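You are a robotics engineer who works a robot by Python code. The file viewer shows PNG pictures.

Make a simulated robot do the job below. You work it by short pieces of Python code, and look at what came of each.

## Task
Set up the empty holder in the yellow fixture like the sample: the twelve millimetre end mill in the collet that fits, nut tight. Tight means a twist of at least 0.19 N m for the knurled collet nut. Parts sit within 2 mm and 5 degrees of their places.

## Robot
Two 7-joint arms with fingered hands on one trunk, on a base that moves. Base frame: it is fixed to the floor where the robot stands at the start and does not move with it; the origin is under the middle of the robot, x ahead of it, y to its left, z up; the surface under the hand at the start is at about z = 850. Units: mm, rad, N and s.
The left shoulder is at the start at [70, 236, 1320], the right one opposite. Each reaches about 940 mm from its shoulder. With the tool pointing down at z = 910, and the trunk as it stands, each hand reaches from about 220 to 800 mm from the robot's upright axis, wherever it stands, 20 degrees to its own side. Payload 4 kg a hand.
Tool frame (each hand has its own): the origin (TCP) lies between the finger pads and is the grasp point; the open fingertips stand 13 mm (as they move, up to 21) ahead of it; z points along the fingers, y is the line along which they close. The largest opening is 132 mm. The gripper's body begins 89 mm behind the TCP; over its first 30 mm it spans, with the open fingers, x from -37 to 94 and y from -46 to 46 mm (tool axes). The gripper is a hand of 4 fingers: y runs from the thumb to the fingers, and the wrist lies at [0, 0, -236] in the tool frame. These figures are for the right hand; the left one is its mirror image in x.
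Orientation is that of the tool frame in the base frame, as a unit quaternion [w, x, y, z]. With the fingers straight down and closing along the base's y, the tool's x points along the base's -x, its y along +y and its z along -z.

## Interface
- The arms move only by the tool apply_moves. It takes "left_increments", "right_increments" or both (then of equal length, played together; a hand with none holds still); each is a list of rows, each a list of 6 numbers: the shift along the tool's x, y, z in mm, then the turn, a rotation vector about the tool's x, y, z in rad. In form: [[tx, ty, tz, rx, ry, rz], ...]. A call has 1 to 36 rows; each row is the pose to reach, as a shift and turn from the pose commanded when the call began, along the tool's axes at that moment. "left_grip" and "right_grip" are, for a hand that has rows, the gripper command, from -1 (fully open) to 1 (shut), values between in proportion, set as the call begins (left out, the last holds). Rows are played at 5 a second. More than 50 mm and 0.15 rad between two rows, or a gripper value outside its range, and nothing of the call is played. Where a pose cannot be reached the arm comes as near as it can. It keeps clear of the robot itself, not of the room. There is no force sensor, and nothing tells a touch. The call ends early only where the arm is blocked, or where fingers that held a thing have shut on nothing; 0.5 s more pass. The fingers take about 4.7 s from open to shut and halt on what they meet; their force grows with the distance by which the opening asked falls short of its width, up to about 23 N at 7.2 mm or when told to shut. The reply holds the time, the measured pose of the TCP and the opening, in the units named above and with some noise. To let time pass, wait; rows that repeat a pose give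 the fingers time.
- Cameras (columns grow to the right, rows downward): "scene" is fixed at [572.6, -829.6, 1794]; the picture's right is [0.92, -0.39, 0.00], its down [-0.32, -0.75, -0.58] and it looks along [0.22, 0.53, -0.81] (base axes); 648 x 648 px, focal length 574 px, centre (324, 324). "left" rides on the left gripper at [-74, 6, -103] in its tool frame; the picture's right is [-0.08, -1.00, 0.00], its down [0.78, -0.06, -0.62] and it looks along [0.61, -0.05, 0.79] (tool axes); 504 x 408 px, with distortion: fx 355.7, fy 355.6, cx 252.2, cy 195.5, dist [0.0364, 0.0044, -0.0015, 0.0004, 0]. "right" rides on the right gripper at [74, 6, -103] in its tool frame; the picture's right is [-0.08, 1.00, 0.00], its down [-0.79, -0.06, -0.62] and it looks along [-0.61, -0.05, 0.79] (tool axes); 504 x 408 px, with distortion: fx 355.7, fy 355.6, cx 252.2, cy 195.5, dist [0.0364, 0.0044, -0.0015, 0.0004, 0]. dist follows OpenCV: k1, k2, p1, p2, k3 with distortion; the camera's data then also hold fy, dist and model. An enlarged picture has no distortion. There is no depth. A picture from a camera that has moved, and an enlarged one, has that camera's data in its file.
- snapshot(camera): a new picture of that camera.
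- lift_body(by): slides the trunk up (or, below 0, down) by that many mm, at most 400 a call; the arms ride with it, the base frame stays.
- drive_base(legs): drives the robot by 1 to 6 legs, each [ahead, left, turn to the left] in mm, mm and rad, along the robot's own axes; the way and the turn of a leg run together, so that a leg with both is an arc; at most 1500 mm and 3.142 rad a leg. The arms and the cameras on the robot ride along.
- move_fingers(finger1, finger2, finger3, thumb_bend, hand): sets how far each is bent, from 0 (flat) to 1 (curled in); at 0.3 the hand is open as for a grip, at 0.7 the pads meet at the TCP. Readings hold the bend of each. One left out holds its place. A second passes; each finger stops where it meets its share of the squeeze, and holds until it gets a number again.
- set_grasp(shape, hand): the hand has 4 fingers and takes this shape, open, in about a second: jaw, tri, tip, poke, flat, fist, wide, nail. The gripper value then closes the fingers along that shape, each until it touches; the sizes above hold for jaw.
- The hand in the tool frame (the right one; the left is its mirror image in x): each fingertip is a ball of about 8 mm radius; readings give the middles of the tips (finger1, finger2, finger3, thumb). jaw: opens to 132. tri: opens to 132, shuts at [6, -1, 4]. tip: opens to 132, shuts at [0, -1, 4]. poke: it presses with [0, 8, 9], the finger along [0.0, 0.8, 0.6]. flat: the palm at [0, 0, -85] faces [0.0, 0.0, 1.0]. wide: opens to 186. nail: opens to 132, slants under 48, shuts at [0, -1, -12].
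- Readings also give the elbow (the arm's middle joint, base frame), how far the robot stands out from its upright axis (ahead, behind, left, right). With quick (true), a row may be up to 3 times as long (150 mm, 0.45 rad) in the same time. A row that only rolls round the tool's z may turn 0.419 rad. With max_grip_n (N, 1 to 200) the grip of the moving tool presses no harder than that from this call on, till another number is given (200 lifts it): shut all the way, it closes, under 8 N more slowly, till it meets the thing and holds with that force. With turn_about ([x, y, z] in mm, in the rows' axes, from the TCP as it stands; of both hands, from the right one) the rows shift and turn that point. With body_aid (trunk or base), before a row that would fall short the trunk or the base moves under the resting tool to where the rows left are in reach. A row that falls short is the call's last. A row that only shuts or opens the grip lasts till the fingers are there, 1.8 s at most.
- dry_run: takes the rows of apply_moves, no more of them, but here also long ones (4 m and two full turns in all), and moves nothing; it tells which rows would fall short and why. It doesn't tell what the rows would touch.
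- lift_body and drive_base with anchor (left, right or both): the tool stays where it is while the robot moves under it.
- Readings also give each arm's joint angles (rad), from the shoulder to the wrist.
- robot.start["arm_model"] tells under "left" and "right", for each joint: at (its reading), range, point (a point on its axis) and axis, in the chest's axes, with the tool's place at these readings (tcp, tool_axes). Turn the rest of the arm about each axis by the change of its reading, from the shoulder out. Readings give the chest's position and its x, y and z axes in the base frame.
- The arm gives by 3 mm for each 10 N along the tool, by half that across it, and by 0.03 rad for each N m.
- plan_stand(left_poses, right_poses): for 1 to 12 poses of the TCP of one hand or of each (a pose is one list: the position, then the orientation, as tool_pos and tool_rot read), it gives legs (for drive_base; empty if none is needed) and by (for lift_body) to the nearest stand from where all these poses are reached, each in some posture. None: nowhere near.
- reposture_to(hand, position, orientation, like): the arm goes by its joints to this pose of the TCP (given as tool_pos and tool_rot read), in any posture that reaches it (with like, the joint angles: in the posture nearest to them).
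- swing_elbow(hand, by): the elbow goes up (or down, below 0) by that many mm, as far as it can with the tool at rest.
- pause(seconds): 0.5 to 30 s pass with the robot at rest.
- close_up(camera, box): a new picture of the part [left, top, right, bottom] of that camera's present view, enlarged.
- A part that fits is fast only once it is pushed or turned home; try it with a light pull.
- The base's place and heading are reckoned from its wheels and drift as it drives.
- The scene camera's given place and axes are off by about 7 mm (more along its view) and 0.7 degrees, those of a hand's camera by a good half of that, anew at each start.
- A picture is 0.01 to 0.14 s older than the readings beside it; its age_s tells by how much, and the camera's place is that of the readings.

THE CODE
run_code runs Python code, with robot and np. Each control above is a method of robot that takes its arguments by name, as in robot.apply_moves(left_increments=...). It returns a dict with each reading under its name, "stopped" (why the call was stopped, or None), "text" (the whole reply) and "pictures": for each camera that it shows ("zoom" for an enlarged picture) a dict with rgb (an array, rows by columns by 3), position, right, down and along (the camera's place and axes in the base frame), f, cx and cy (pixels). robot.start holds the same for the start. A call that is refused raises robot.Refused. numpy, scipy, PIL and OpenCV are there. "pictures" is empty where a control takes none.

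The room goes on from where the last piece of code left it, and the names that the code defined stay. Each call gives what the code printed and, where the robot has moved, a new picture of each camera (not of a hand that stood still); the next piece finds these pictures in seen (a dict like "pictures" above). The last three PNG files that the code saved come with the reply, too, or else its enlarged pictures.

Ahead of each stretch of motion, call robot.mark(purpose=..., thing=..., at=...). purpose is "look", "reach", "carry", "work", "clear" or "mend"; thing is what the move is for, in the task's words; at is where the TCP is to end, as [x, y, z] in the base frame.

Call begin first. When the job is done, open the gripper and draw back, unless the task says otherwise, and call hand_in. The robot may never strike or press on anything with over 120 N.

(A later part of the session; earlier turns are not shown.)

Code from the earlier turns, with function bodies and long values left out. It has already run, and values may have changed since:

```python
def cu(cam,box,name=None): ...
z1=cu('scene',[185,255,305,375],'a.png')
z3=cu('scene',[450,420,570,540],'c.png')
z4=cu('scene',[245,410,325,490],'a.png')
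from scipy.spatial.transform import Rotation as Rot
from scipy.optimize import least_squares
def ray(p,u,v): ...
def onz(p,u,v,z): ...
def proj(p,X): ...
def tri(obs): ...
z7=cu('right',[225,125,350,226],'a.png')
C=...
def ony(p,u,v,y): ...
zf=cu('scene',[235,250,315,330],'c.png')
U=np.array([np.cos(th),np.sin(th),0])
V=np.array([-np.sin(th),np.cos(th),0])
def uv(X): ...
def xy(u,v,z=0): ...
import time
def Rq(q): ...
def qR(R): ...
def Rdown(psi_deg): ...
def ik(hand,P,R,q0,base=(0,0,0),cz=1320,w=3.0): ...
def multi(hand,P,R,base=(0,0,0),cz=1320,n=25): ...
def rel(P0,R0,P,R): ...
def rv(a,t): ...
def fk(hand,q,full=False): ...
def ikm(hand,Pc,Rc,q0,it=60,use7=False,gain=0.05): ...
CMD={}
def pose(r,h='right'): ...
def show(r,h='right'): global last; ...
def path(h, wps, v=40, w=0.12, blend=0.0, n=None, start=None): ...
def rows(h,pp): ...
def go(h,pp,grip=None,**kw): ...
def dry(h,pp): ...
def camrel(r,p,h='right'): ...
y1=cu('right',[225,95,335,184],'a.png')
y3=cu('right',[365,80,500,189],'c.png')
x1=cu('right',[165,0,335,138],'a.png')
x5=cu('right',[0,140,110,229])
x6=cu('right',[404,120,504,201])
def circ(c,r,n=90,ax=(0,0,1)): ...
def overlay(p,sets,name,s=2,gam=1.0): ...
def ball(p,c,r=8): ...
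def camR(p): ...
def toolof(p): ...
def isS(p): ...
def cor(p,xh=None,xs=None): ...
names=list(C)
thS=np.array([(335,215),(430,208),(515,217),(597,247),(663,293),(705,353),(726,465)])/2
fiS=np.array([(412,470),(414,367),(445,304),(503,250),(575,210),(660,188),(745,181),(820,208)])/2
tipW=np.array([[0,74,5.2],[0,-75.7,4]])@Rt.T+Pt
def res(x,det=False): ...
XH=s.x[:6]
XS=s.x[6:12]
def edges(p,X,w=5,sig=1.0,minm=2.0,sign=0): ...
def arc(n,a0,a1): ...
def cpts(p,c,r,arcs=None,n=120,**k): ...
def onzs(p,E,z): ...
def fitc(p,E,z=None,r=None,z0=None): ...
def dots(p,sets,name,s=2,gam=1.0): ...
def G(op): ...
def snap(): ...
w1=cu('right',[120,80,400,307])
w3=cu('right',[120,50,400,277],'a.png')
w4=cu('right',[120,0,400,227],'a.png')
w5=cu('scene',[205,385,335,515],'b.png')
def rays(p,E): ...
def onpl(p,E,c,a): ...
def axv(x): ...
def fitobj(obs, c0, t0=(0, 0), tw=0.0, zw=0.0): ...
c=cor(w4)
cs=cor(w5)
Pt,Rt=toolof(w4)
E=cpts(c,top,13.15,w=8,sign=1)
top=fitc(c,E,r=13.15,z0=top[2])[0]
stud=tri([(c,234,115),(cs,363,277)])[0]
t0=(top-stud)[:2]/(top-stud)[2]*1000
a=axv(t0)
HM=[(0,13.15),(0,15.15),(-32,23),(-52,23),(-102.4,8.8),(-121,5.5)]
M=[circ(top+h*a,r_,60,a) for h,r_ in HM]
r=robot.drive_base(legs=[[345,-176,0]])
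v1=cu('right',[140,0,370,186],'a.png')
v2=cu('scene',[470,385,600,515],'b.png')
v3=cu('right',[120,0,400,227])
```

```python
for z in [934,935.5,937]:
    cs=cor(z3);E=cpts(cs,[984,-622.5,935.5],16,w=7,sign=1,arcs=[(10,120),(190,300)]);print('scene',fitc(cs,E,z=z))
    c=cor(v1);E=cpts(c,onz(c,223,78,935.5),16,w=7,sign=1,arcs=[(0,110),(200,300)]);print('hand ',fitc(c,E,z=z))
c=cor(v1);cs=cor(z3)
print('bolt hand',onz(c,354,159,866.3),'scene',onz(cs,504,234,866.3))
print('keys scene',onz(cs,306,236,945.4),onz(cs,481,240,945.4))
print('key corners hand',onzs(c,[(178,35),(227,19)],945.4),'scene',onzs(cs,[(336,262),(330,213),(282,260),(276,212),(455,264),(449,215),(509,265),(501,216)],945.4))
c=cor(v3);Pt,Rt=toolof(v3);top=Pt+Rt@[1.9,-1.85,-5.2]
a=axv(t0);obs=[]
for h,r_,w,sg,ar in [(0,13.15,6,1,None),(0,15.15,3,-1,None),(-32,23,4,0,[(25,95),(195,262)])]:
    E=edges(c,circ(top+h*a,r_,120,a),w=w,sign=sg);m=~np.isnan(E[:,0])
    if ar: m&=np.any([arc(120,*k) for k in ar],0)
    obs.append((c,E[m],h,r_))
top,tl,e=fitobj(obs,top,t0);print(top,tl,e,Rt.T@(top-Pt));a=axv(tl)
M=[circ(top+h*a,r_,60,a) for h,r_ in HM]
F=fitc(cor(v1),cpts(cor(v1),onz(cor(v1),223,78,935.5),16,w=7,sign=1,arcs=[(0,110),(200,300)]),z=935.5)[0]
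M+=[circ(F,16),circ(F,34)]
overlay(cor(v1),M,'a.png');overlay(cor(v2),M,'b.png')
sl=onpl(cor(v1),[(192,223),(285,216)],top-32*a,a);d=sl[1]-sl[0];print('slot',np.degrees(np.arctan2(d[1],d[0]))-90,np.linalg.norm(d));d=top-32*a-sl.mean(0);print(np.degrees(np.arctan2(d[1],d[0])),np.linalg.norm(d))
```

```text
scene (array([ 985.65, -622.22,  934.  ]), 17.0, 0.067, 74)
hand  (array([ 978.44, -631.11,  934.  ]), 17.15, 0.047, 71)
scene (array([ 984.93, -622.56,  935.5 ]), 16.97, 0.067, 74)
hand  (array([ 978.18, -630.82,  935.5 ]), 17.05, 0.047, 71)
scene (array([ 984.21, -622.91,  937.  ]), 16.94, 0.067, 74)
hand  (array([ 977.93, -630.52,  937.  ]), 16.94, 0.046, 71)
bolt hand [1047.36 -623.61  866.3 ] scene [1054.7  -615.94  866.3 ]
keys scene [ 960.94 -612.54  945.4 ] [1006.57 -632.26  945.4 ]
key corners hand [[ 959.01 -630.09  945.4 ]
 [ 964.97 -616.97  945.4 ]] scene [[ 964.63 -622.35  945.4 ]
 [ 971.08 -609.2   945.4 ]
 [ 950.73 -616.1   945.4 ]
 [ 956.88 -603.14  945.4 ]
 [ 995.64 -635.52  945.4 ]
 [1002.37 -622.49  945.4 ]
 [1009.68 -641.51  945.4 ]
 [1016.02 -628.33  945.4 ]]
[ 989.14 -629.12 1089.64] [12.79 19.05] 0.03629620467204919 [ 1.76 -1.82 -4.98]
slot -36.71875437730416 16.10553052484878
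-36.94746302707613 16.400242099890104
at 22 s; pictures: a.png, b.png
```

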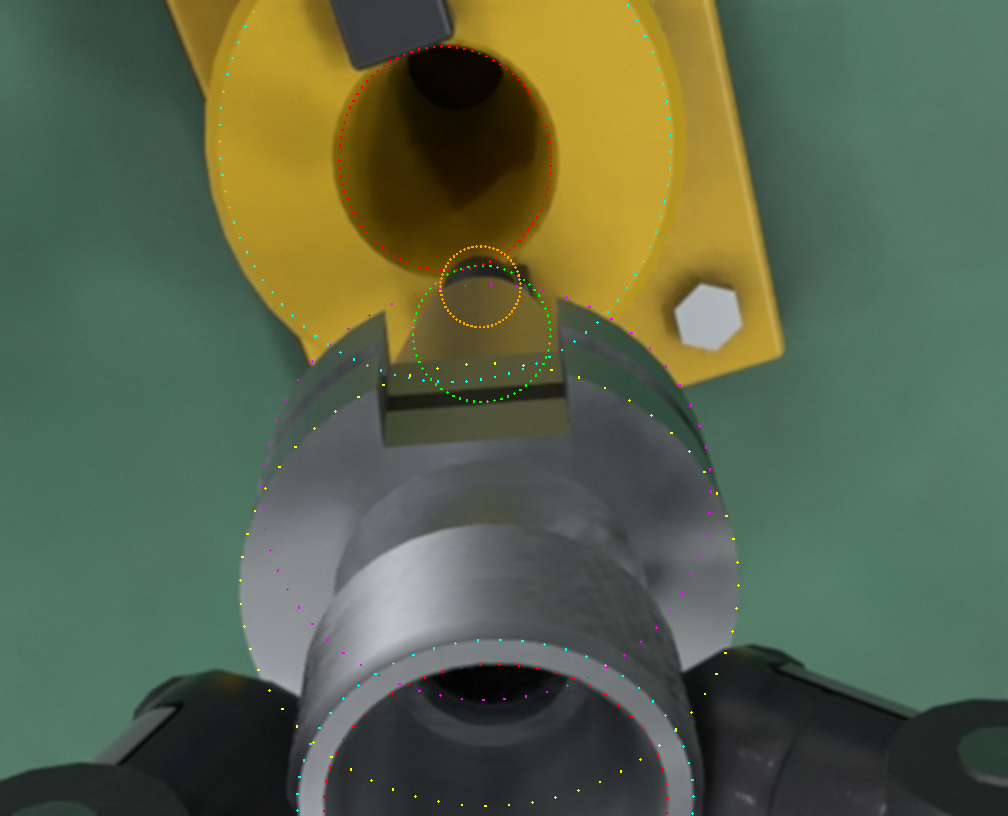

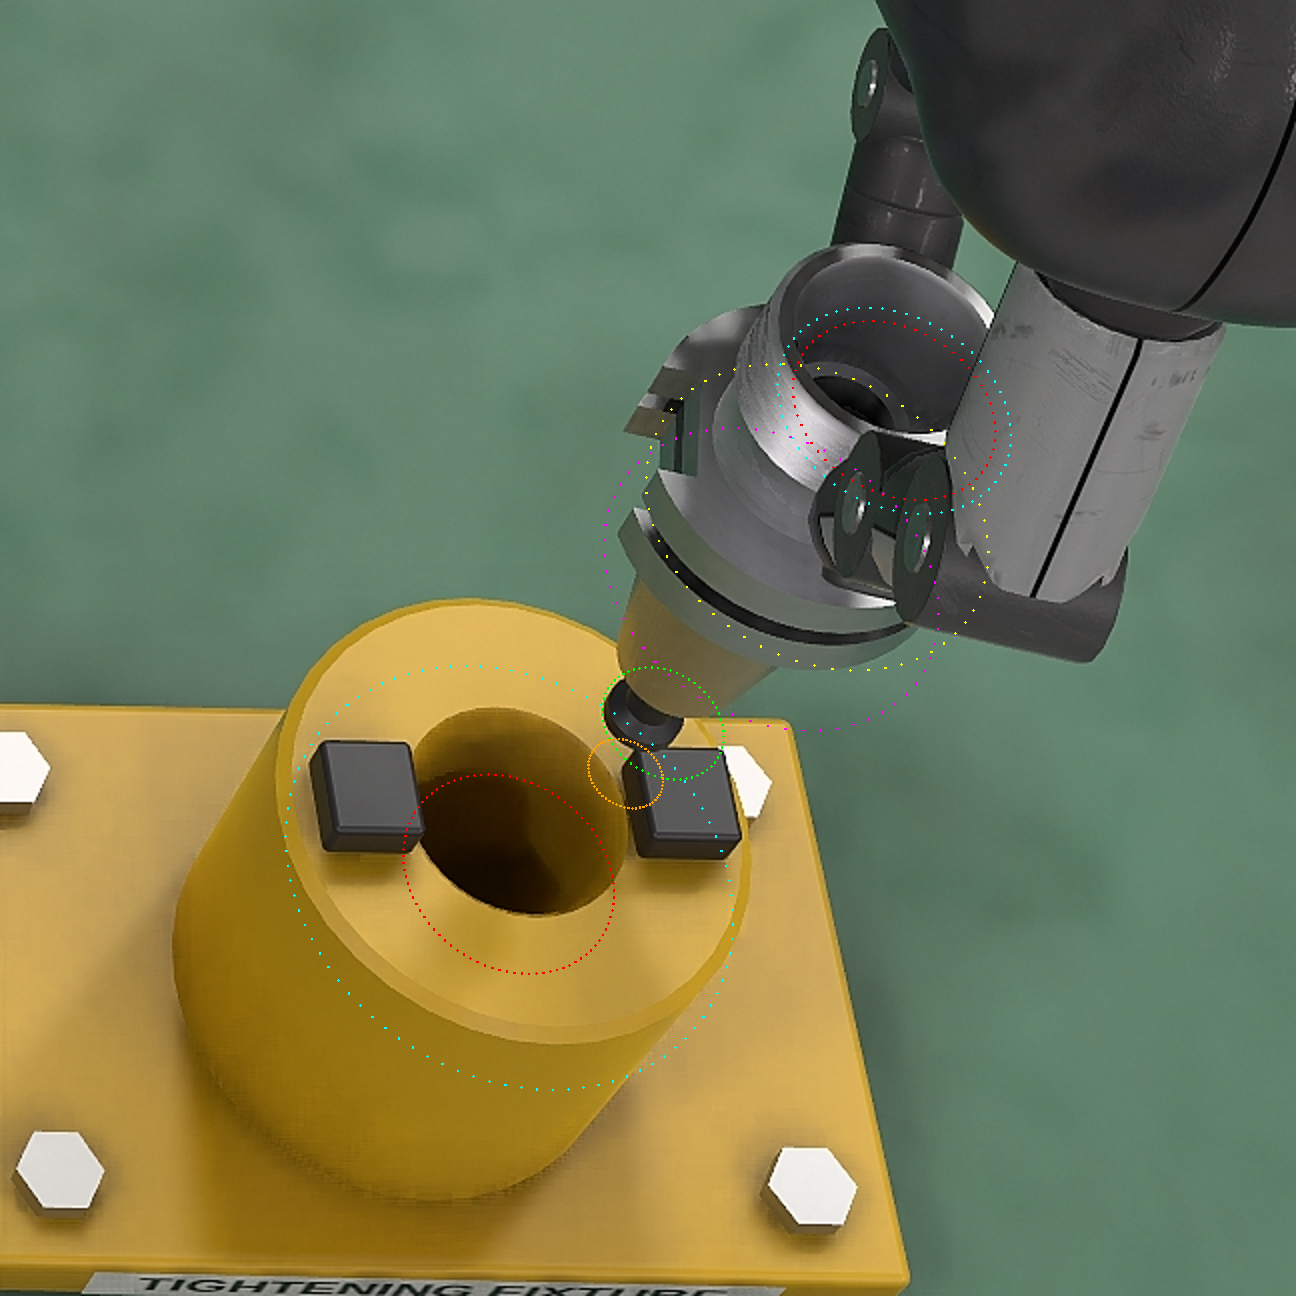

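```python
XS0=XS.copy();XS=XS0+np.r_[-6.3,-7.6,0,0,0,0]
F=np.array([977.9,-630.5,937.])
def upright(a):
    n=np.cross(a,[0,0,1]);s=np.linalg.norm(n);return Rot.from_rotvec(n/max(s,1e-9)*np.arcsin(s)).as_matrix()
def Rz(d): return Rot.from_euler('z',d,degrees=True).as_matrix()
CMD['right']=(Pt,Rt)
off=Rt.T@(top-Pt);Rn=Rz(13.3)@upright(a)@Rt
def at(z): return (np.array([F[0],F[1],z])-Rn@off,Rn)
pp=path('right',[at(1068),at(1004)],v=13,w=0.12,blend=6);print(len(pp));dry('right',pp+[at(987)])
r=go('right',pp);R7=snap()
def holder_in(p,top,tl,w=6):
    c=cor(p);a=axv(tl);E=edges(c,circ(top,13.15,120,a),w=w,sign=1);E=E[~np.isnan(E[:,0])]
    top,_,_=fitobj([(c,E,0,13.15)],top,tl,tw=1);obs=[]
    Rt=toolof(p)[1];yaw=np.degrees(np.arctan2(-Rt[1,0],-Rt[0,0]))
    for h,r_,w,sg,ar in [(0,13.15,3,1,None),(0,15.15,3,-1,None),(-32,23,5,0,[(62+yaw,132+yaw),(232+yaw,299+yaw)])]:
        E=edges(c,circ(top+h*a,r_,120,a),w=w,sign=sg);m=~np.isnan(E[:,0])
        if ar: m&=np.any([arc(120,*k) for k in ar],0)
        obs.append((c,E[m],h,r_))
    return fitobj(obs,top,tl)
v4=cu('right',[120,0,400,227],'a.png');v5=cu('scene',[470,400,578,508],'b.png')
Pt,Rt=toolof(v4);top,tl,e=holder_in(v4,Pt+Rt@off,(0,0));print(top,tl,e,Rt.T@(top-Pt))
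```

```text
9
every row is in reach
right fingertips at the last pose, as now bent (base frame): [[991.0, -547.0, 981.0], [988.0, -610.0, 978.0], [1033.0, -566.0, 982.0], [971.0, -650.0, 979.0]]
t 24.5 stopped None | pos [ 980.6 -627.9 1000.7] yaw -23.90 z axis [  10.01   18.33 -999.78] open 25.1
  q [1.606, 0.688, -2.143, 0.902, -1.117, 0.368, 0.71] elbow [698.0, -611.0, 1409.8] chest [348.9, -176.5, 1419.2] base [346.6, -180.3, 0.0]
  tips [[23.1, 77.7, 3.8], [0.1, 18.4, 5.6], [-23.4, 77.6, 2.7], [0.3, -24.3, 2.3]] bend [0.27, 0.64, 0.26, 0.61]
  meas-cmd [0.32 1.53 1.64] [-5.74 -4.33 -1.39]
  by camera: pos [ 979.82 -628.09 1000.58] yaw -23.93 z axis [ 9.9  22.17] cam-cmd [-0.45  1.34  1.53] mount [  74.66    5.39 -102.64]
[ 977.38 -629.11 1005.58] [-0.77  3.84] 0.03928493552258505 [ 1.82 -1.8  -5.04]
at 25 s; pictures: scene, right, a.png, b.png
```

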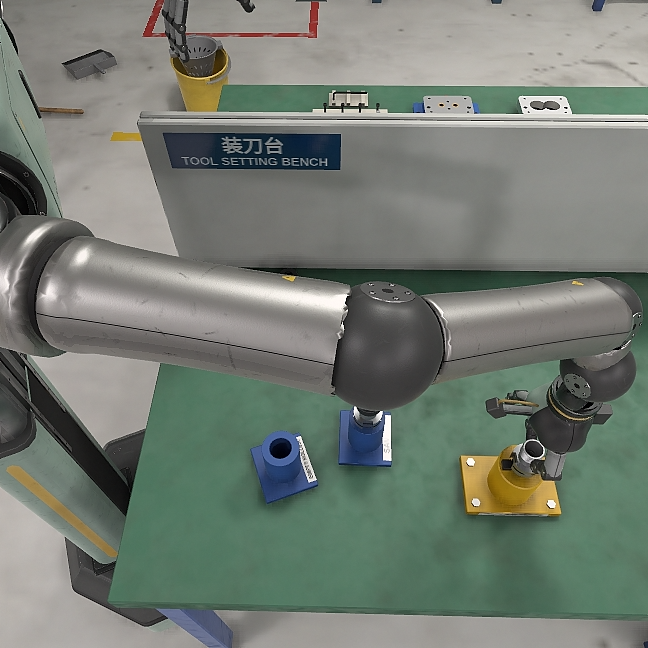

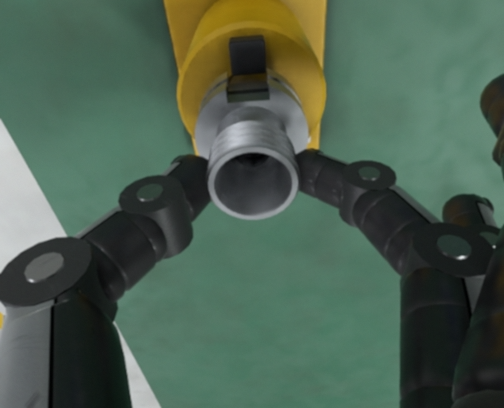

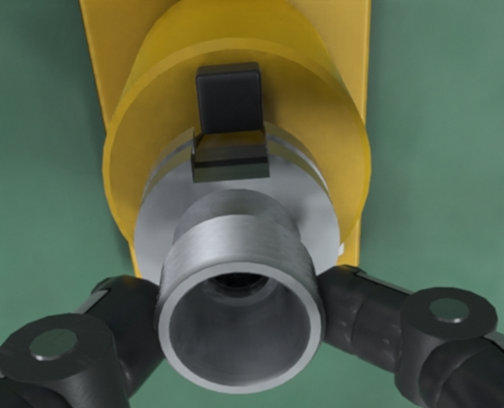

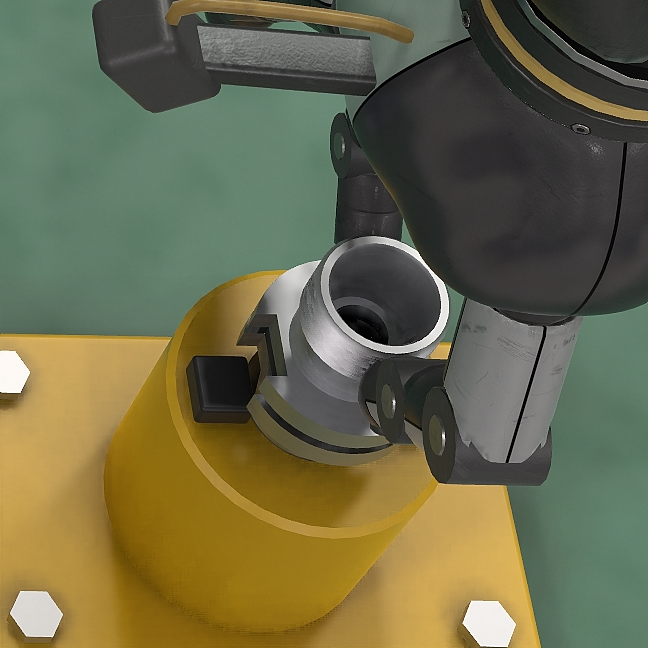

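```python
c=cor(v4);cs=cor(v5);a=axv(tl)
for z in [936,937,938]:
    E=cpts(c,F,35,w=5,arcs=[(60,260)],sign=1);print('hand top edge',fitc(c,E,z=z))
    E=cpts(cor(v1),F,35,w=4,arcs=[(20,100),(215,290)],sign=-1);print('hand v1 top edge',fitc(cor(v1),E,z=z))
    E=cpts(cor(z3),F,35,w=5,arcs=[(10,130),(180,310)],sign=-1);print('scene top edge',fitc(cor(z3),E,z=z))
E=cpts(cs,top,13.15,w=6,sign=1);print('holder scene',fitc(cs,E,z=top[2]),top)
sl=onpl(c,[(192.5,183),(269.5,177)],top-32*a,a);d=sl[1]-sl[0];print('slot',np.degrees(np.arctan2(d[1],d[0]))-90,(sl-F)@V,(sl-F)@U)
k=onzs(c,[(195,78),(260,73),(201,132),(263,128)],944.6);print('key',(k-F)@V,(k-F)@U)
overlay(c,[circ(F,35),circ(F-[0,0,2],37)],'a.png')
```

```text
hand top edge (array([ 980.74, -631.11,  936.  ]), 36.76, 0.062, 34)
hand v1 top edge (array([ 977.55, -631.38,  936.  ]), 35.16, 0.036, 46)
scene top edge (array([ 978.26, -630.35,  936.  ]), 34.26, 0.057, 84)
hand top edge (array([ 980.33, -630.91,  937.  ]), 36.54, 0.061, 34)
hand v1 top edge (array([ 977.38, -631.18,  937.  ]), 35.02, 0.036, 46)
scene top edge (array([ 977.78, -630.58,  937.  ]), 34.22, 0.056, 84)
hand top edge (array([ 979.92, -630.7 ,  938.  ]), 36.32, 0.061, 34)
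hand v1 top edge (array([ 977.21, -630.99,  938.  ]), 34.88, 0.036, 46)
scene top edge (array([ 977.31, -630.81,  938.  ]), 34.18, 0.056, 84)
holder scene (array([ 976.47, -630.4 , 1005.58]), 13.22, 0.091, 119) [ 977.38 -629.11 1005.58]
slot -23.44198581154137 [-7.21  8.98] [-17.2  -17.24]
key [-6.28  8.87 -6.24  8.96] [-30.24 -30.2  -17.56 -17.38]
at 25 s; pictures: a.png
```

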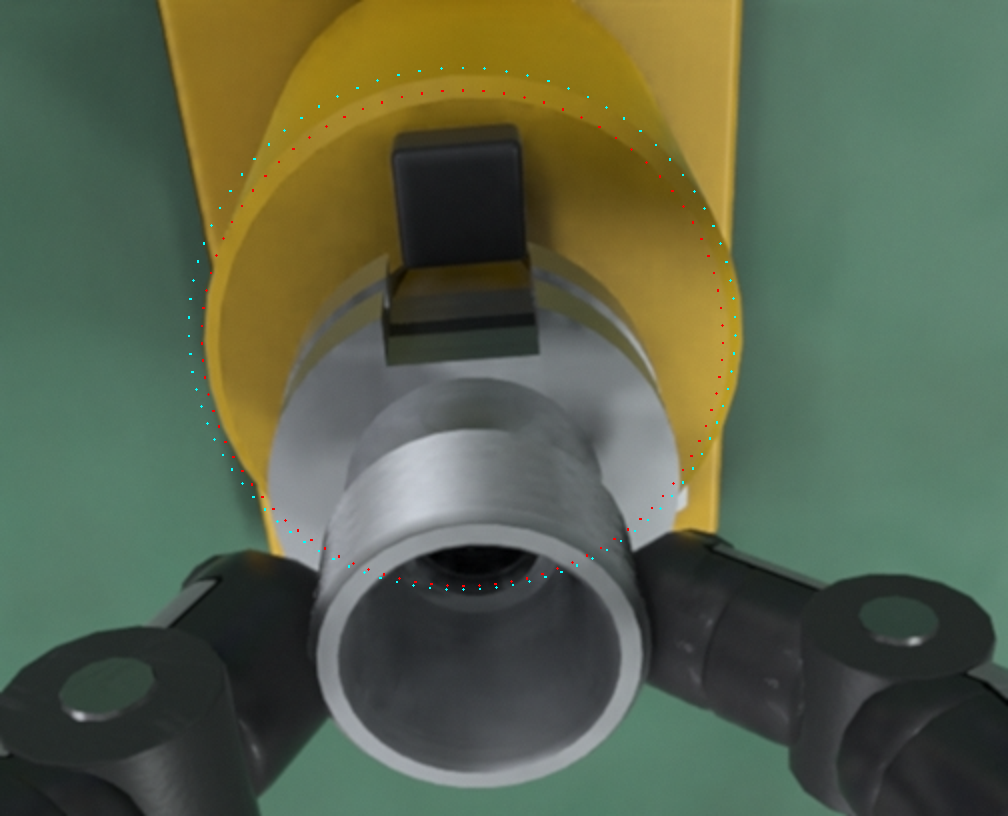

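```python
Pc,Rc=CMD['right'];d=1.1*U+0.4*V
r=go('right',path('right',[(Pc+d+[0,0,-4],Rc),(Pc+d+[0,0,-17.2],Rc)],v=5));snap()
v6=cu('right',[120,0,400,227],'a.png');v7=cu('scene',[470,400,578,508],'b.png')
Pt,Rt=toolof(v6);top,tl,e=holder_in(v6,Pt+Rt@off,(0,0));print(top,tl,e,Rt.T@(top-Pt))
cs=cor(v7);E=cpts(cs,top,13.15,w=7,sign=1);print('holder scene',fitc(cs,E,z=top[2]))
c=cor(v6);E=cpts(c,F+1.3*V,34.2,w=4,arcs=[(50,260)],sign=1);print('fixture by hand',fitc(c,E,r=34.2,z0=937),fitc(c,E,z=937))
```

```text
t 26.0 stopped None | pos [ 980.3 -627.5  984.8] yaw -23.90 z axis [  10.43   20.28 -999.74] open 25.2
  q [1.567, 0.668, -2.143, 0.86, -1.093, 0.375, 0.705] elbow [704.5, -601.5, 1403.6] chest [348.4, -176.1, 1419.2] base [346.6, -180.3, 0.0]
  tips [[23.1, 77.7, 3.8], [0.1, 18.4, 5.6], [-23.4, 77.6, 2.7], [0.5, -23.1, 3.1]] bend [0.27, 0.64, 0.26, 0.61]
  meas-cmd [-1.14  2.    2.94] [-3.78 -4.74 -1.39]
  by camera: pos [ 981.66 -626.87  985.23] yaw -23.87 z axis [10.89 22.69] cam-cmd [0.22 2.63 3.38] mount [  73.16    7.06 -103.06]
[ 979.29 -627.85  990.65] [9.   0.06] 0.03443745268415199 [ 1.77 -1.72 -5.47]
holder scene (array([ 978.26, -628.6 ,  990.65]), 13.73, 0.501, 84)
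fixture by hand (array([ 978.82, -628.14,  938.6 ]), 34.2, 0.063, 35) (array([ 979.51, -628.49,  937.  ]), 34.57, 0.064, 35)
at 26 s; pictures: scene, right, a.png, b.png
```

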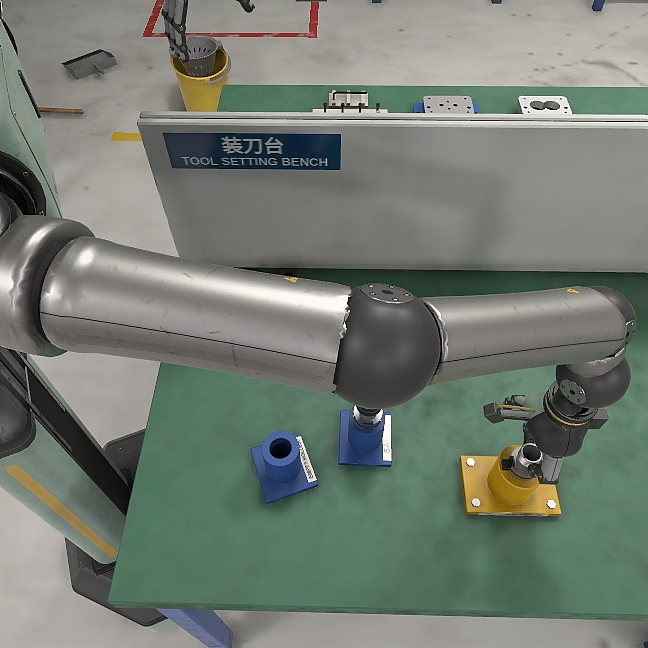

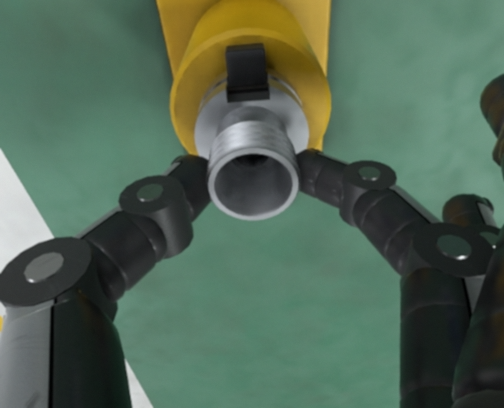

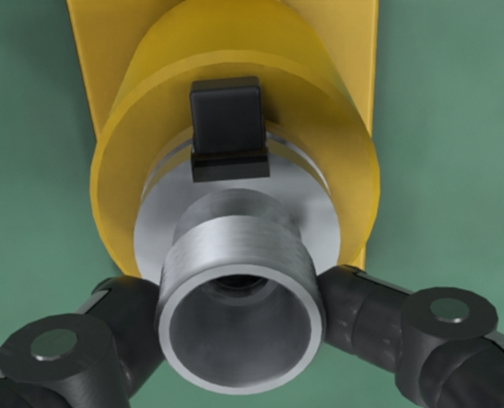

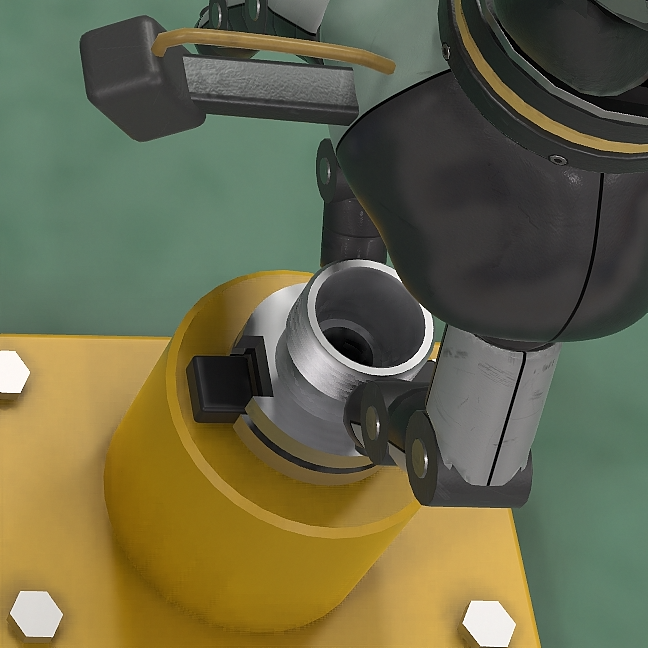

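```python
robot.mark(purpose='clear',thing='empty holder',at=[980,-628,1040])
r=go('right',[CMD['right']],grip=G(52))
Pc,Rc=CMD['right'];COL=np.array([658.3,-176.4,887.])
pre=COL+[0,0,62]-12*V
pp=path('right',[(Pc+[0,0,45],Rdown(-24)),(Pc+[-30,45,92],Rdown(-15)),([790,-345,1075],Rdown(30)),(pre,Rdown(66.4))],v=42,w=0.13,blend=25);print(len(pp))
t=robot.dry_run(right_increments=rows('right',pp+[(COL,Rdown(66.4))]))['text'];print(t)
if t.startswith('every') and r['right_opening']>42:
    robot.mark(purpose='reach',thing='12 mm collet',at=list(COL))
    r=go('right',pp);R8=snap()
    u1=cu('right',[150,40,370,218],'a.png');u2=cu('scene',[470,400,578,508],'b.png');u3=cu('scene',[185,255,305,375],'c.png')
```

```text
t 27.7 stopped None | pos [ 981.9 -626.5  983.5] yaw -23.90 z axis [  10.01   18.33 -999.78] open 52.5
  q [1.564, 0.665, -2.143, 0.855, -1.093, 0.377, 0.703] elbow [705.2, -605.8, 1401.2] chest [349.5, -176.5, 1419.0] base [346.6, -180.3, 0.0]
  tips [[22.6, 98.9, -9.1], [0.5, 34.5, 5.0], [-23.2, 102.1, -10.7], [-0.6, -36.1, 3.1]] bend [0.03, 0.54, 0.01, 0.54]
  meas-cmd [0.46 3.   1.64] [-5.74 -4.33 -1.39]
18
every row is in reach
right fingertips at the last pose, as now bent (base frame): [[559.0, -156.0, 895.0], [628.0, -161.0, 881.0], [575.0, -113.0, 897.0], [692.0, -189.0, 883.0]]
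t 31.8 stopped None | pos [ 653.5 -186.2  949.2] yaw 66.17 z axis [    2.77    -0.58 -1000.  ] open 52.5
  q [1.518, 0.089, -2.086, 2.066, -1.129, -0.29, 0.773] elbow [763.2, -412.7, 1387.1] chest [348.8, -173.6, 1418.6] base [346.6, -180.3, 0.0]
  tips [[22.6, 102.5, -11.6], [0.5, 34.5, 5.0], [-23.3, 102.6, -10.8], [-0.6, -36.1, 3.1]] bend [0.01, 0.54, 0.01, 0.54]
  meas-cmd [0.  1.2 0.2] [-0.58 -2.77 -3.97]
  by camera: pos [ 651.74 -185.06  949.29] yaw 66.25 z axis [-0.19 -4.67] cam-cmd [-1.76  2.34  0.29] mount [  73.37    8.06 -103.07]
at 32 s; pictures: scene, right, a.png, b.png, c.png
```

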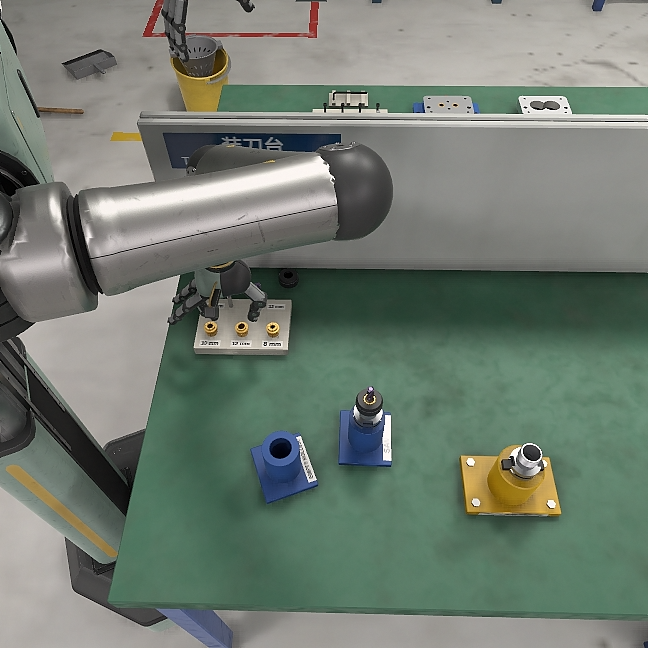

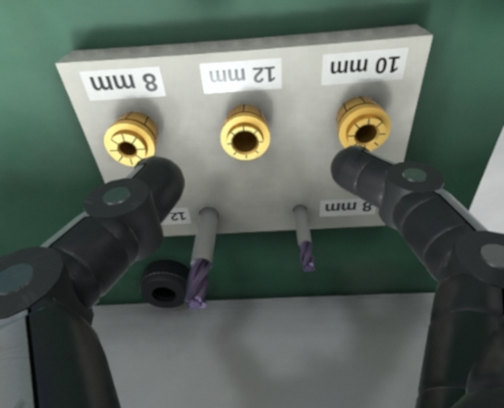

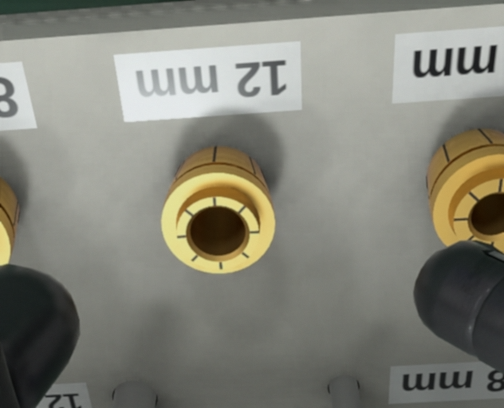

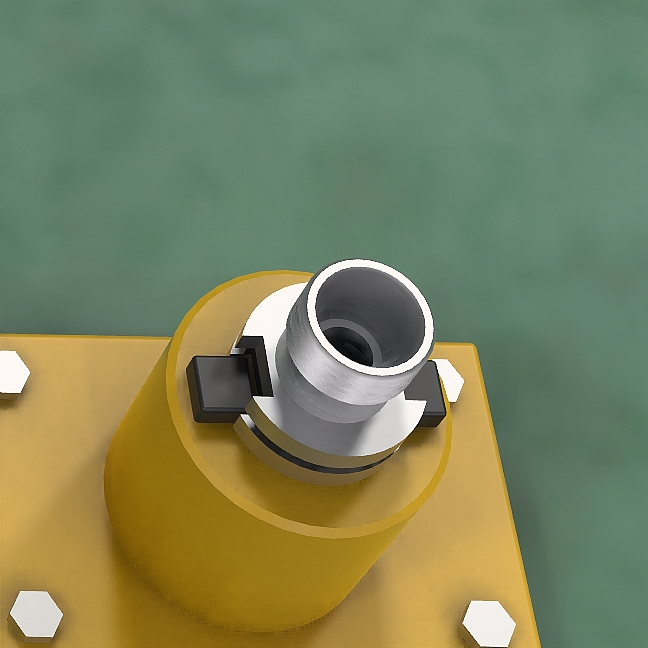

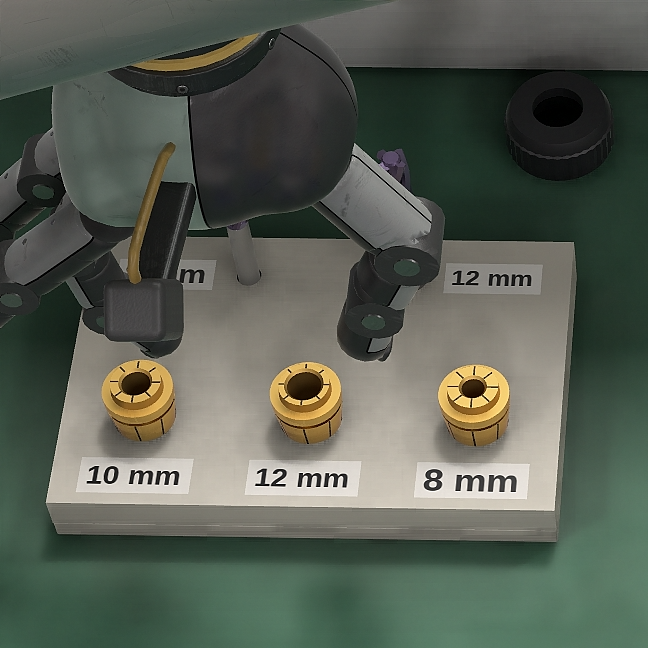

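```python
u4=cu('right',[203,98,287,166],'a.png');u5=cu('right',[115,195,265,316],'b.png');u6=cu('scene',[215,300,269,354],'c.png')
cs=cor(u2);E=cpts(cs,[978,-630.5,989],13.15,w=6,sign=1);print('holder scene',fitc(cs,E,z=989));HS=fitc(cs,E,z=989)[0]
c=cor(u4)
for z in [884,886,888,890]:
    E=cpts(c,onz(cor(u1),218,233,887),6.3,w=7,sign=1);print(fitc(c,E,z=z),end=' | ')
    cs=cor(u6);E=cpts(cs,onz(cor(u3),305,386,887),6.3,w=7,sign=1);print(fitc(cs,E,z=z))
```

```text
holder scene (array([ 978.27, -630.15,  989.  ]), 13.24, 0.041, 120)
(array([ 667.62, -169.27,  884.  ]), 6.46, 0.032, 120) | (array([ 658.19, -175.21,  884.  ]), 6.23, 0.063, 120)
(array([ 667.03, -170.25,  886.  ]), 6.38, 0.033, 120) | (array([ 657.99, -176.64,  886.  ]), 6.21, 0.063, 120)
(array([ 666.45, -171.23,  888.  ]), 6.31, 0.033, 120) | (array([ 657.79, -178.07,  888.  ]), 6.2, 0.062, 120)
(array([ 665.86, -172.21,  890.  ]), 6.23, 0.034, 120) | (array([ 657.6 , -179.51,  890.  ]), 6.19, 0.062, 120)
at 32 s; pictures: a.png, b.png, c.png
```

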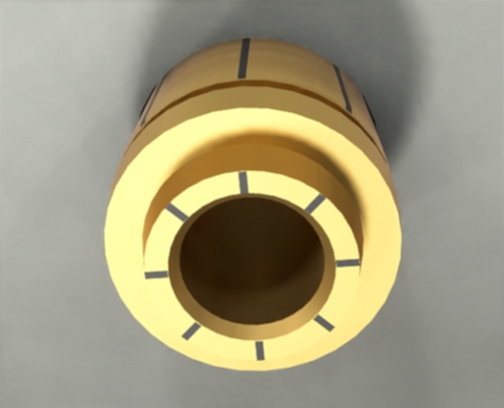

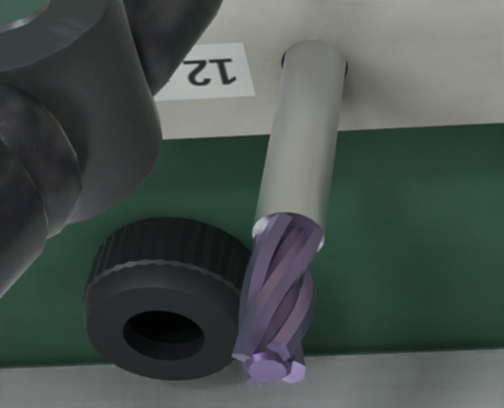

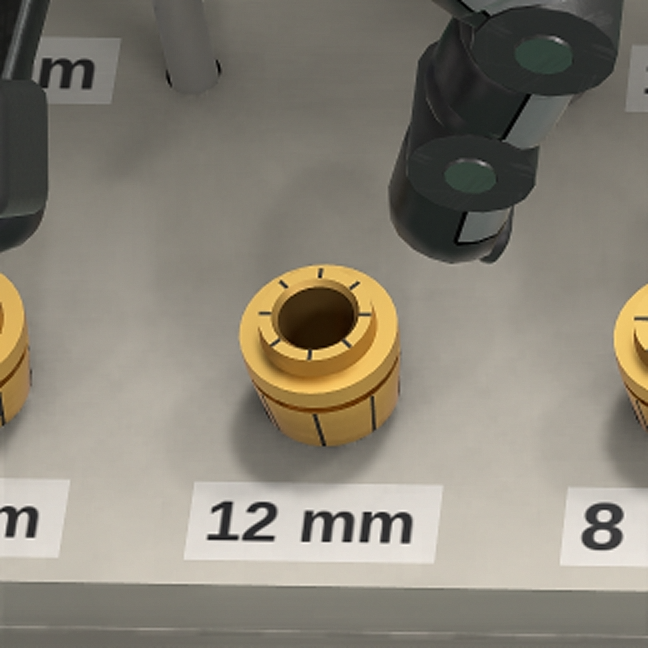

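```python
def ctr(p,c,r,**k):
    cc=cor(p);E=cpts(cc,c,r,**k);return (p,*proj(cc,fitc(cc,E,z=c[2])[0])[0])
C['htop']=[ctr(p,[647.3,-451.9,985],13.15,w=7,sign=1) for p in [x1,z4,w1]]+[ctr(p,[647.3,-451.9,985],13.15,w=4,sign=1) for p in [z7,y1]]
C['htop'][1]=(z4,*proj(cor(z4,XH,XS0),[646.95,-451.73,985])[0])
C['c12']=[(z1,305,384.5),(y3,310,215),(u4,252,265),(u6,315,314)]
C['c8']=[(z1,473,387),(y3,227,322),(R8,126.5,149)]
C['c10']=[(z1,135.5,382),(R8,366.5,133.5)]
C['tFL']=[(z1,47,502),(R8,433,35)];C['tFR']=[(z1,558,510),(R8,56,63),(y3,111,325)];C['tBR']=[(z1,574,242),(y3,316,390)]
C['l1']=[(u6,443,485),(u1,124,123),(y3,228,219)];C['l2']=[(u6,193,482),(u1,302,109),(y3,286,144)];C['l3']=[(u6,184,559),(u1,301,41),(y3,261,134)];C['l4']=[(u6,436,563),(u1,114,55),(y3,204,210)]
C['mtip']=[(zf,180,277),(u5,267,371)];C['nut']=[(zf,432,201),(u5,163,335)]
C['bore']=[(z3,*proj(cor(z3,XH,XS0),[984.21,-622.91,937])[0]),(v1,*proj(cor(v1),[977.93,-630.52,937])[0])]
C['b4']=[(z3,504,234),(v1,354,159)]
C['hseat']=[(u2,*proj(cor(u2),HS)[0]),(v6,*proj(cor(v6),[979.29,-627.85,990.65])[0])]
for k in ['pl2','pl3','lab','lab2']: C.pop(k,None)
def key(p): return tuple(p['position'])
def BA():
    global names,views
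    names=list(C);views=sorted({key(p) for n in names for p,_,_ in C[n] if not isS(p)})
    X0=np.array([tri([(cor(p,XH,XS0),u,v) for p,u,v in C[n]])[0] for n in names]);nv=len(views)
    st1={key(p) for p in [z7,y1,x1,w1]}
    def cam(p,x):
        c=cor(p,x[:6],x[6:12])
        if isS(p): return c
        d=x[16+6*views.index(key(p)):][:6];R=Rot.from_rotvec(d[3:]/1000).as_matrix();pos=c['position']+d[:3]
        if key(p) in st1:
            B=Rz(np.degrees(x[15]/1000));R=B@R;pos=B@pos+[x[13],x[14],0]
        c.update(position=pos,right=R@c['right'],down=R@c['down'],along=R@c['along']);return c
    def res(x):
        X=x[16+6*nv:].reshape(-1,3);out=[];cache={}
        for n,Xn in zip(names,X):
            for p,u,v in C[n]:
                if id(p) not in cache: cache[id(p)]=cam(p,x)
                c=cache[id(p)];out+=list((proj(c,Xn)[0]-[u,v])/p['f']*np.linalg.norm(Xn-c['position'])/0.25)
        for p,Sx,T in [(x5,thS,tipW[1]),(x6,fiS,tipW[0])]:
            c=cor(p,x[:6],x[6:12])
            for u,v in Sx:
                o,d=ray(c,u,v);out.append((np.linalg.norm(np.cross(T-o,d))-x[12])/1.2)
        g=lambda n:X[names.index(n)]
        lv=[g('b1')[2]-g('b2')[2],g('b1')[2]-g('b3')[2],g('b1')[2]-g('b4')[2],g('c12')[2]-g('c8')[2],g('c12')[2]-g('c10')[2],g('tFL')[2]-g('tFR')[2],g('tFR')[2]-g('tBR')[2],g('hseat')[2]-g('bore')[2]-52,*(g('hseat')-g('bore'))[:2]]
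        pv=x[16:16+6*nv].reshape(-1,6)/[.8,.8,.8,1.5,1.5,1.5]
        return np.r_[out,np.array(lv)/0.4,x[:3]/3,x[3:6]/5,x[6:9]/7,x[9:12]/10,(x[12]-8.3)/0.5,x[13:15]/5,x[15]/8,pv.ravel()]
    s=least_squares(res,np.r_[XH,XS0,8.3,0,0,0,np.zeros(6*nv),X0.ravel()],loss='soft_l1',max_nfev=40)
    sd=np.sqrt(np.diag(np.linalg.inv(s.jac.T@s.jac)))
    print(s.cost,len(s.fun),s.x[:16],sd[:16],sep='\n')
    for v,d in zip(views,s.x[16:16+6*nv].reshape(-1,6)): print(np.array(v),d)
    P=dict(zip(names,s.x[16+6*nv:].reshape(-1,3)))
    for n in names: print(n,P[n])
    return s,P
t0_=time.time();sB,PB=BA();print(time.time()-t0_)
```

```text
49.89535028829566
231
[-0.34 -3.1   1.28  2.02 -3.57 -5.71  1.92  2.85 -6.96  7.06  6.04  5.73  8.29  0.89 -0.98 -4.24]
[0.65 0.64 1.1  1.99 2.11 2.8  3.17 2.06 2.02 2.05 2.92 2.25 0.44 1.72 1.92 2.42]
[ 344.2 -470.7 1326.9] [ 0.21  0.27 -0.18 -0.5  -1.32  2.04]
[ 345.7 -471.5 1426.2] [ 0.12  0.3   0.07 -0.33 -0.67  0.4 ]
[ 585.2 -390.  1186.8] [-0.46 -0.24  0.96  2.25  0.58 -2.57]
[ 593.1 -402.2 1088.5] [ 0.1  -0.36  0.21 -0.15 -0.07 -0.05]
[ 616.2 -250.  1052.2] [-0.18  0.02 -1.03 -0.18  0.05 -0.23]
[ 915.2 -593.5 1087.9] [-0.34 -0.67 -0.04 -0.17  0.12 -0.15]
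[ 936.4 -579.3 1187.5] [ 0.54  0.6   0.03  0.48 -0.46  0.18]
pl1 [ 603.95 -403.79  858.64]
pl4 [ 599.81 -502.57  857.02]
b1 [ 909.43 -635.26  869.09]
b2 [ 937.07 -573.26  869.17]
b3 [1019.74 -683.97  868.9 ]
k1 [ 955.48 -618.2   947.4 ]
k2 [1000.25 -638.54  947.27]
htop [ 645.7  -455.26  986.73]
stip [ 795.2  -459.53 1029.5 ]
snut [ 795.49 -459.75  997.51]
c12 [ 664.66 -174.05  892.63]
c8 [ 719.68 -198.6   892.77]
c10 [ 609.65 -150.07  892.68]
tFL [ 566.9  -171.86  870.95]
tFR [ 732.52 -244.53  870.66]
tBR [ 780.97 -132.92  870.6 ]
l1 [ 675.48 -199.33  872.39]
l2 [ 638.76 -182.77  871.95]
l3 [ 632.86 -196.18  871.87]
l4 [ 669.75 -212.52  871.96]
mtip [ 717.65 -127.92  942.47]
nut [798.22 -69.35 870.33]
bore [ 978.48 -628.71  938.63]
b4 [1047.63 -621.87  869.11]
hseat [ 978.75 -628.82  990.66]
8.094545125961304
at 32 s; pictures: none, as the robot has not moved
```

```python
XH=sB.x[:6].copy();XS=sB.x[6:12].copy();XS0=XS.copy()
c=cor(u4);cs=cor(u6)
def vz(p,u,v,cxy,r):
    # height at which the pixel's ray meets the upright cylinder (near side)
    o,d=ray(p,u,v);m=o[:2]-cxy[:2];A=d[:2]@d[:2];B=m@d[:2];D=B*B-A*(m@m-r*r)
    return [round(float(o[2]+d[2]*(-B+s*np.sqrt(max(D,0)))/A),2) for s in (-1,1)]
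E=cpts(cs,PB['c12'],6.2,w=6,sign=1);print('scene bore',fitc(cs,E,z=892.6))
E=cpts(c,onz(c,252,265,893.3),6.15,w=6,sign=1,arcs=[(-30,160)]);b=fitc(c,E,z=893.3);print('hand bore',b);cc=b[0]
E=cpts(c,cc+[0,0,1],7.15,w=5,sign=1);t_=fitc(c,E,z=894.3);print('chamfer top',t_);cc=t_[0]
print('nose r',np.linalg.norm(onz(c,143,268,894.3)-onz(c,361,262,894.3))/2,'nose top',vz(c,246,171,cc,9.25),'nose foot',vz(c,245,143,cc,9.25))
print('shoulder',vz(c,244,107,cc,13),vz(c,256,371,cc,13),'groove',vz(c,243,85,cc,13),vz(c,243,78,cc,13),'tray',vz(c,246,38,cc,11.5))
print('shoulder r',np.linalg.norm(onz(c,104,236,889.5)-onz(c,401,232,889.5))/2)
overlay(c,[circ(cc,7.15),circ(cc,9.25),circ(cc-[0,0,4.5],13),circ(cc-[0,0,8.5],13),circ(cc-[0,0,22],11.3)],'a.png')
print(toolof(u4)[0],cc)
cs=cor(u2);E=cpts(cs,PB['hseat'],13.15,w=6,sign=1);print('holder scene',fitc(cs,E,z=990.6));HS=fitc(cs,E,z=990.6)[0]
```

```text
scene bore (array([ 664.52, -174.74,  892.6 ]), 6.2, 0.072, 120)
hand bore (array([ 664.88, -173.94,  893.3 ]), 6.08, 0.007, 64)
chamfer top (array([ 664.89, -173.92,  894.3 ]), 6.98, 0.01, 120)
nose r 9.097561443908917 nose top [894.8, 859.02] nose foot [889.82, 853.01]
shoulder [890.96, 836.99] [930.53, 889.7] groove [886.83, 831.59] [885.49, 829.82] tray [874.11, 822.55]
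shoulder r 12.637409223573922
[ 651.74 -185.06  949.29] [ 664.89 -173.92  894.3 ]
holder scene (array([ 978.83, -628.87,  990.6 ]), 13.13, 0.03, 120)
at 32 s; pictures: a.png
```

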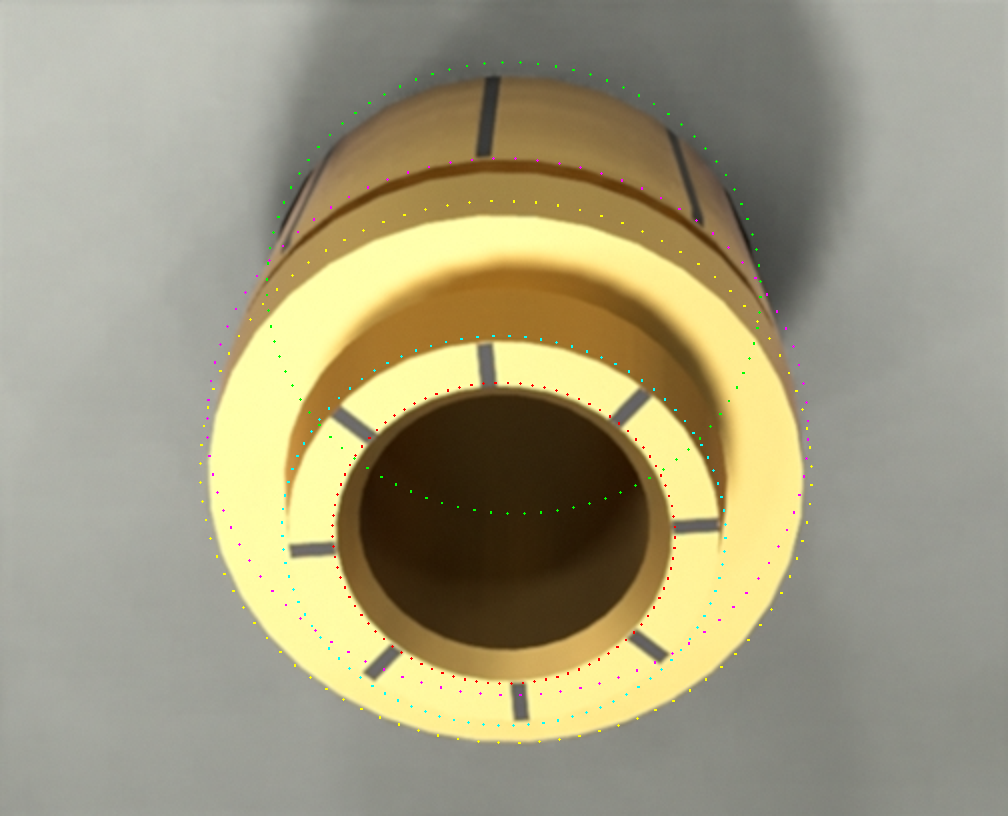

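```python
Pt,Rt=toolof(v4);tp,tl_,e=holder_in(v4,Pt+Rt@off,(0,0));print('holder in tool',Rt.T@(tp-Pt))
Pt,Rt=toolof(w3);tp,tl_,e=holder_in(w3,Pt+Rt@off,(0,0));print('holder in tool at grasp',Rt.T@(tp-Pt))
Pt,Rt=toolof(u4);Pc,Rc=CMD['right']
want=np.array([664.9,-173.9,891.0])-Rt@[0.2,-1.3,0]
d=want-Pt;print(d)
r=go('right',path('right',[(Pc+d+[0,0,22],Rc),(Pc+d,Rc)],v=14,blend=10),grip=G(40));snap()
g1=cu('right',[160,95,360,257],'a.png');g2=cu('scene',[205,290,277,362],'b.png')
def collet_in(p,top,tl=(0,0),w=9,tw=0.0):
    c=cor(p);a=axv(tl);E=edges(c,circ(top,7.0,120,a),w=w,sign=1);E=E[~np.isnan(E[:,0])]
    top,_,_=fitobj([(c,E,0,7.0)],top,tl,tw=1,zw=1);obs=[]
    return top,fitc(c,cpts(c,top,7.0,w=2,sign=1),z=top[2])
print(collet_in(g1,np.array([664.9,-173.9,894.3])))
```

```text
holder in tool [ 2.04 -2.05 -5.34]
holder in tool at grasp [ 1.39 -1.83 -5.95]
[ 12.05  11.87 -58.29]
t 34.5 stopped None | pos [ 666.2 -175.   889.6] yaw 66.17 z axis [    1.09    -1.68 -1000.  ] open 40.1
  q [1.415, 0.044, -2.166, 1.88, -1.035, -0.328, 0.641] elbow [756.3, -400.8, 1346.5] chest [348.9, -173.6, 1418.6] base [346.6, -180.3, 0.0]
  tips [[22.5, 101.3, -10.8], [-0.4, 28.1, 5.6], [-23.3, 102.6, -10.8], [0.3, -30.2, 2.9]] bend [0.02, 0.58, 0.02, 0.58]
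  meas-cmd [ 0.65  0.53 -1.11] [-1.67 -1.09 -3.97]
  by camera: pos [ 665.63 -174.15  889.99] yaw 66.29 z axis [-1.8  -3.77] cam-cmd [ 0.08  1.38 -0.72] mount [  73.34    6.73 -103.23]
(array([ 665.81, -174.06,  893.94]), (array([ 665.81, -174.07,  893.94]), 6.94, 0.021, 118))
at 34 s; pictures: scene, right, a.png, b.png
```

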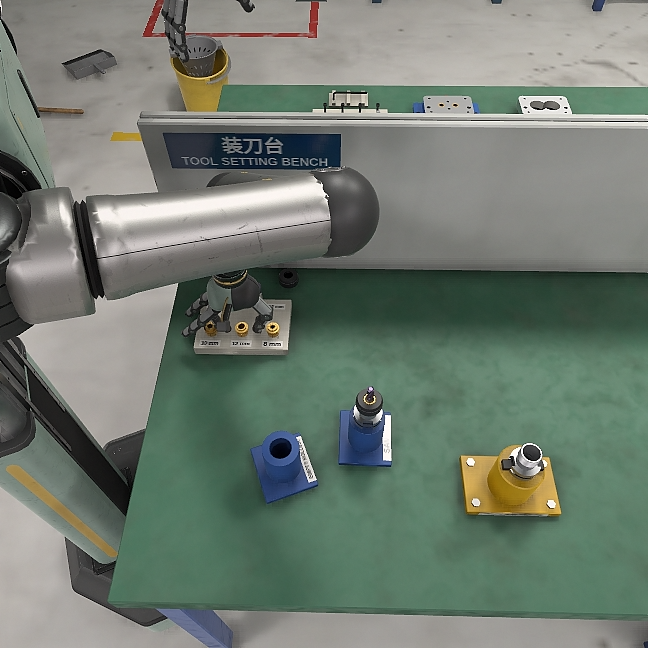

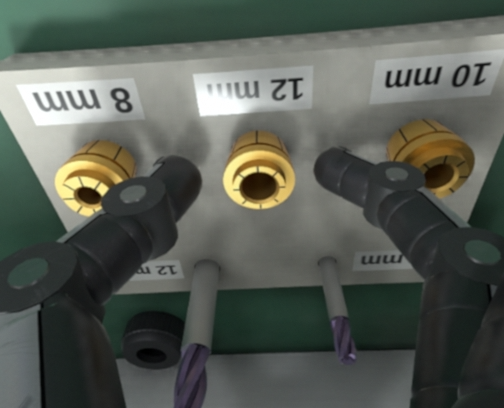

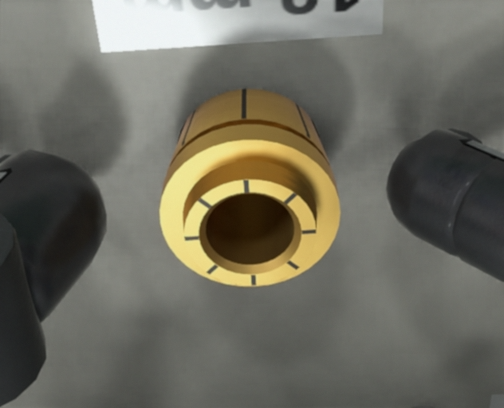

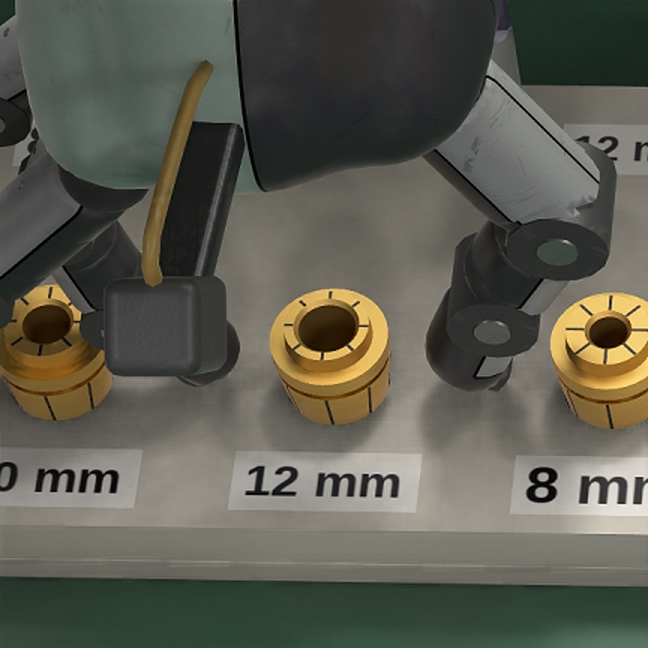

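```python
g3=cu('right',[95,245,297,408],'c.png')
Pc,Rc=CMD['right'];tg=(Pc+Rc@[0,1.0,-0.8],Rc)
r=go('right',[tg]*5,grip=1,max_grip_n=10);snap()
g4=cu('right',[160,95,360,257],'a.png');g5=cu('scene',[205,290,277,362],'b.png')
print(collet_in(g4,np.array([665.5,-174,893.6])))
```

```text
t 36.0 stopped None | pos [ 664.  -172.7  889.9] yaw 66.33 z axis [   0.51   -4.44 -999.99] open 22.6
  q [1.415, 0.044, -2.164, 1.883, -1.038, -0.326, 0.644] elbow [757.2, -399.8, 1348.3] chest [348.8, -173.4, 1418.6] base [346.6, -180.3, 0.0]
  tips [[22.8, 94.1, -5.9], [-0.4, 17.4, 4.5], [-22.8, 96.7, -8.5], [-0.1, -21.0, 3.1]] bend [0.09, 0.65, 0.07, 0.62]
  meas-cmd [-0.64  2.43 -1.61] [-4.44 -0.52 -1.2 ]
  by camera: pos [ 664.94 -172.77  891.44] yaw 66.32 z axis [-1.37 -3.22] cam-cmd [ 0.3   2.36 -0.07] mount [  73.93    5.1  -104.13]
(array([ 666.53, -174.46,  893.49]), (array([ 666.51, -174.45,  893.49]), 6.87, 0.079, 77))
at 36 s; pictures: scene, right, c.png, a.png, b.png
```

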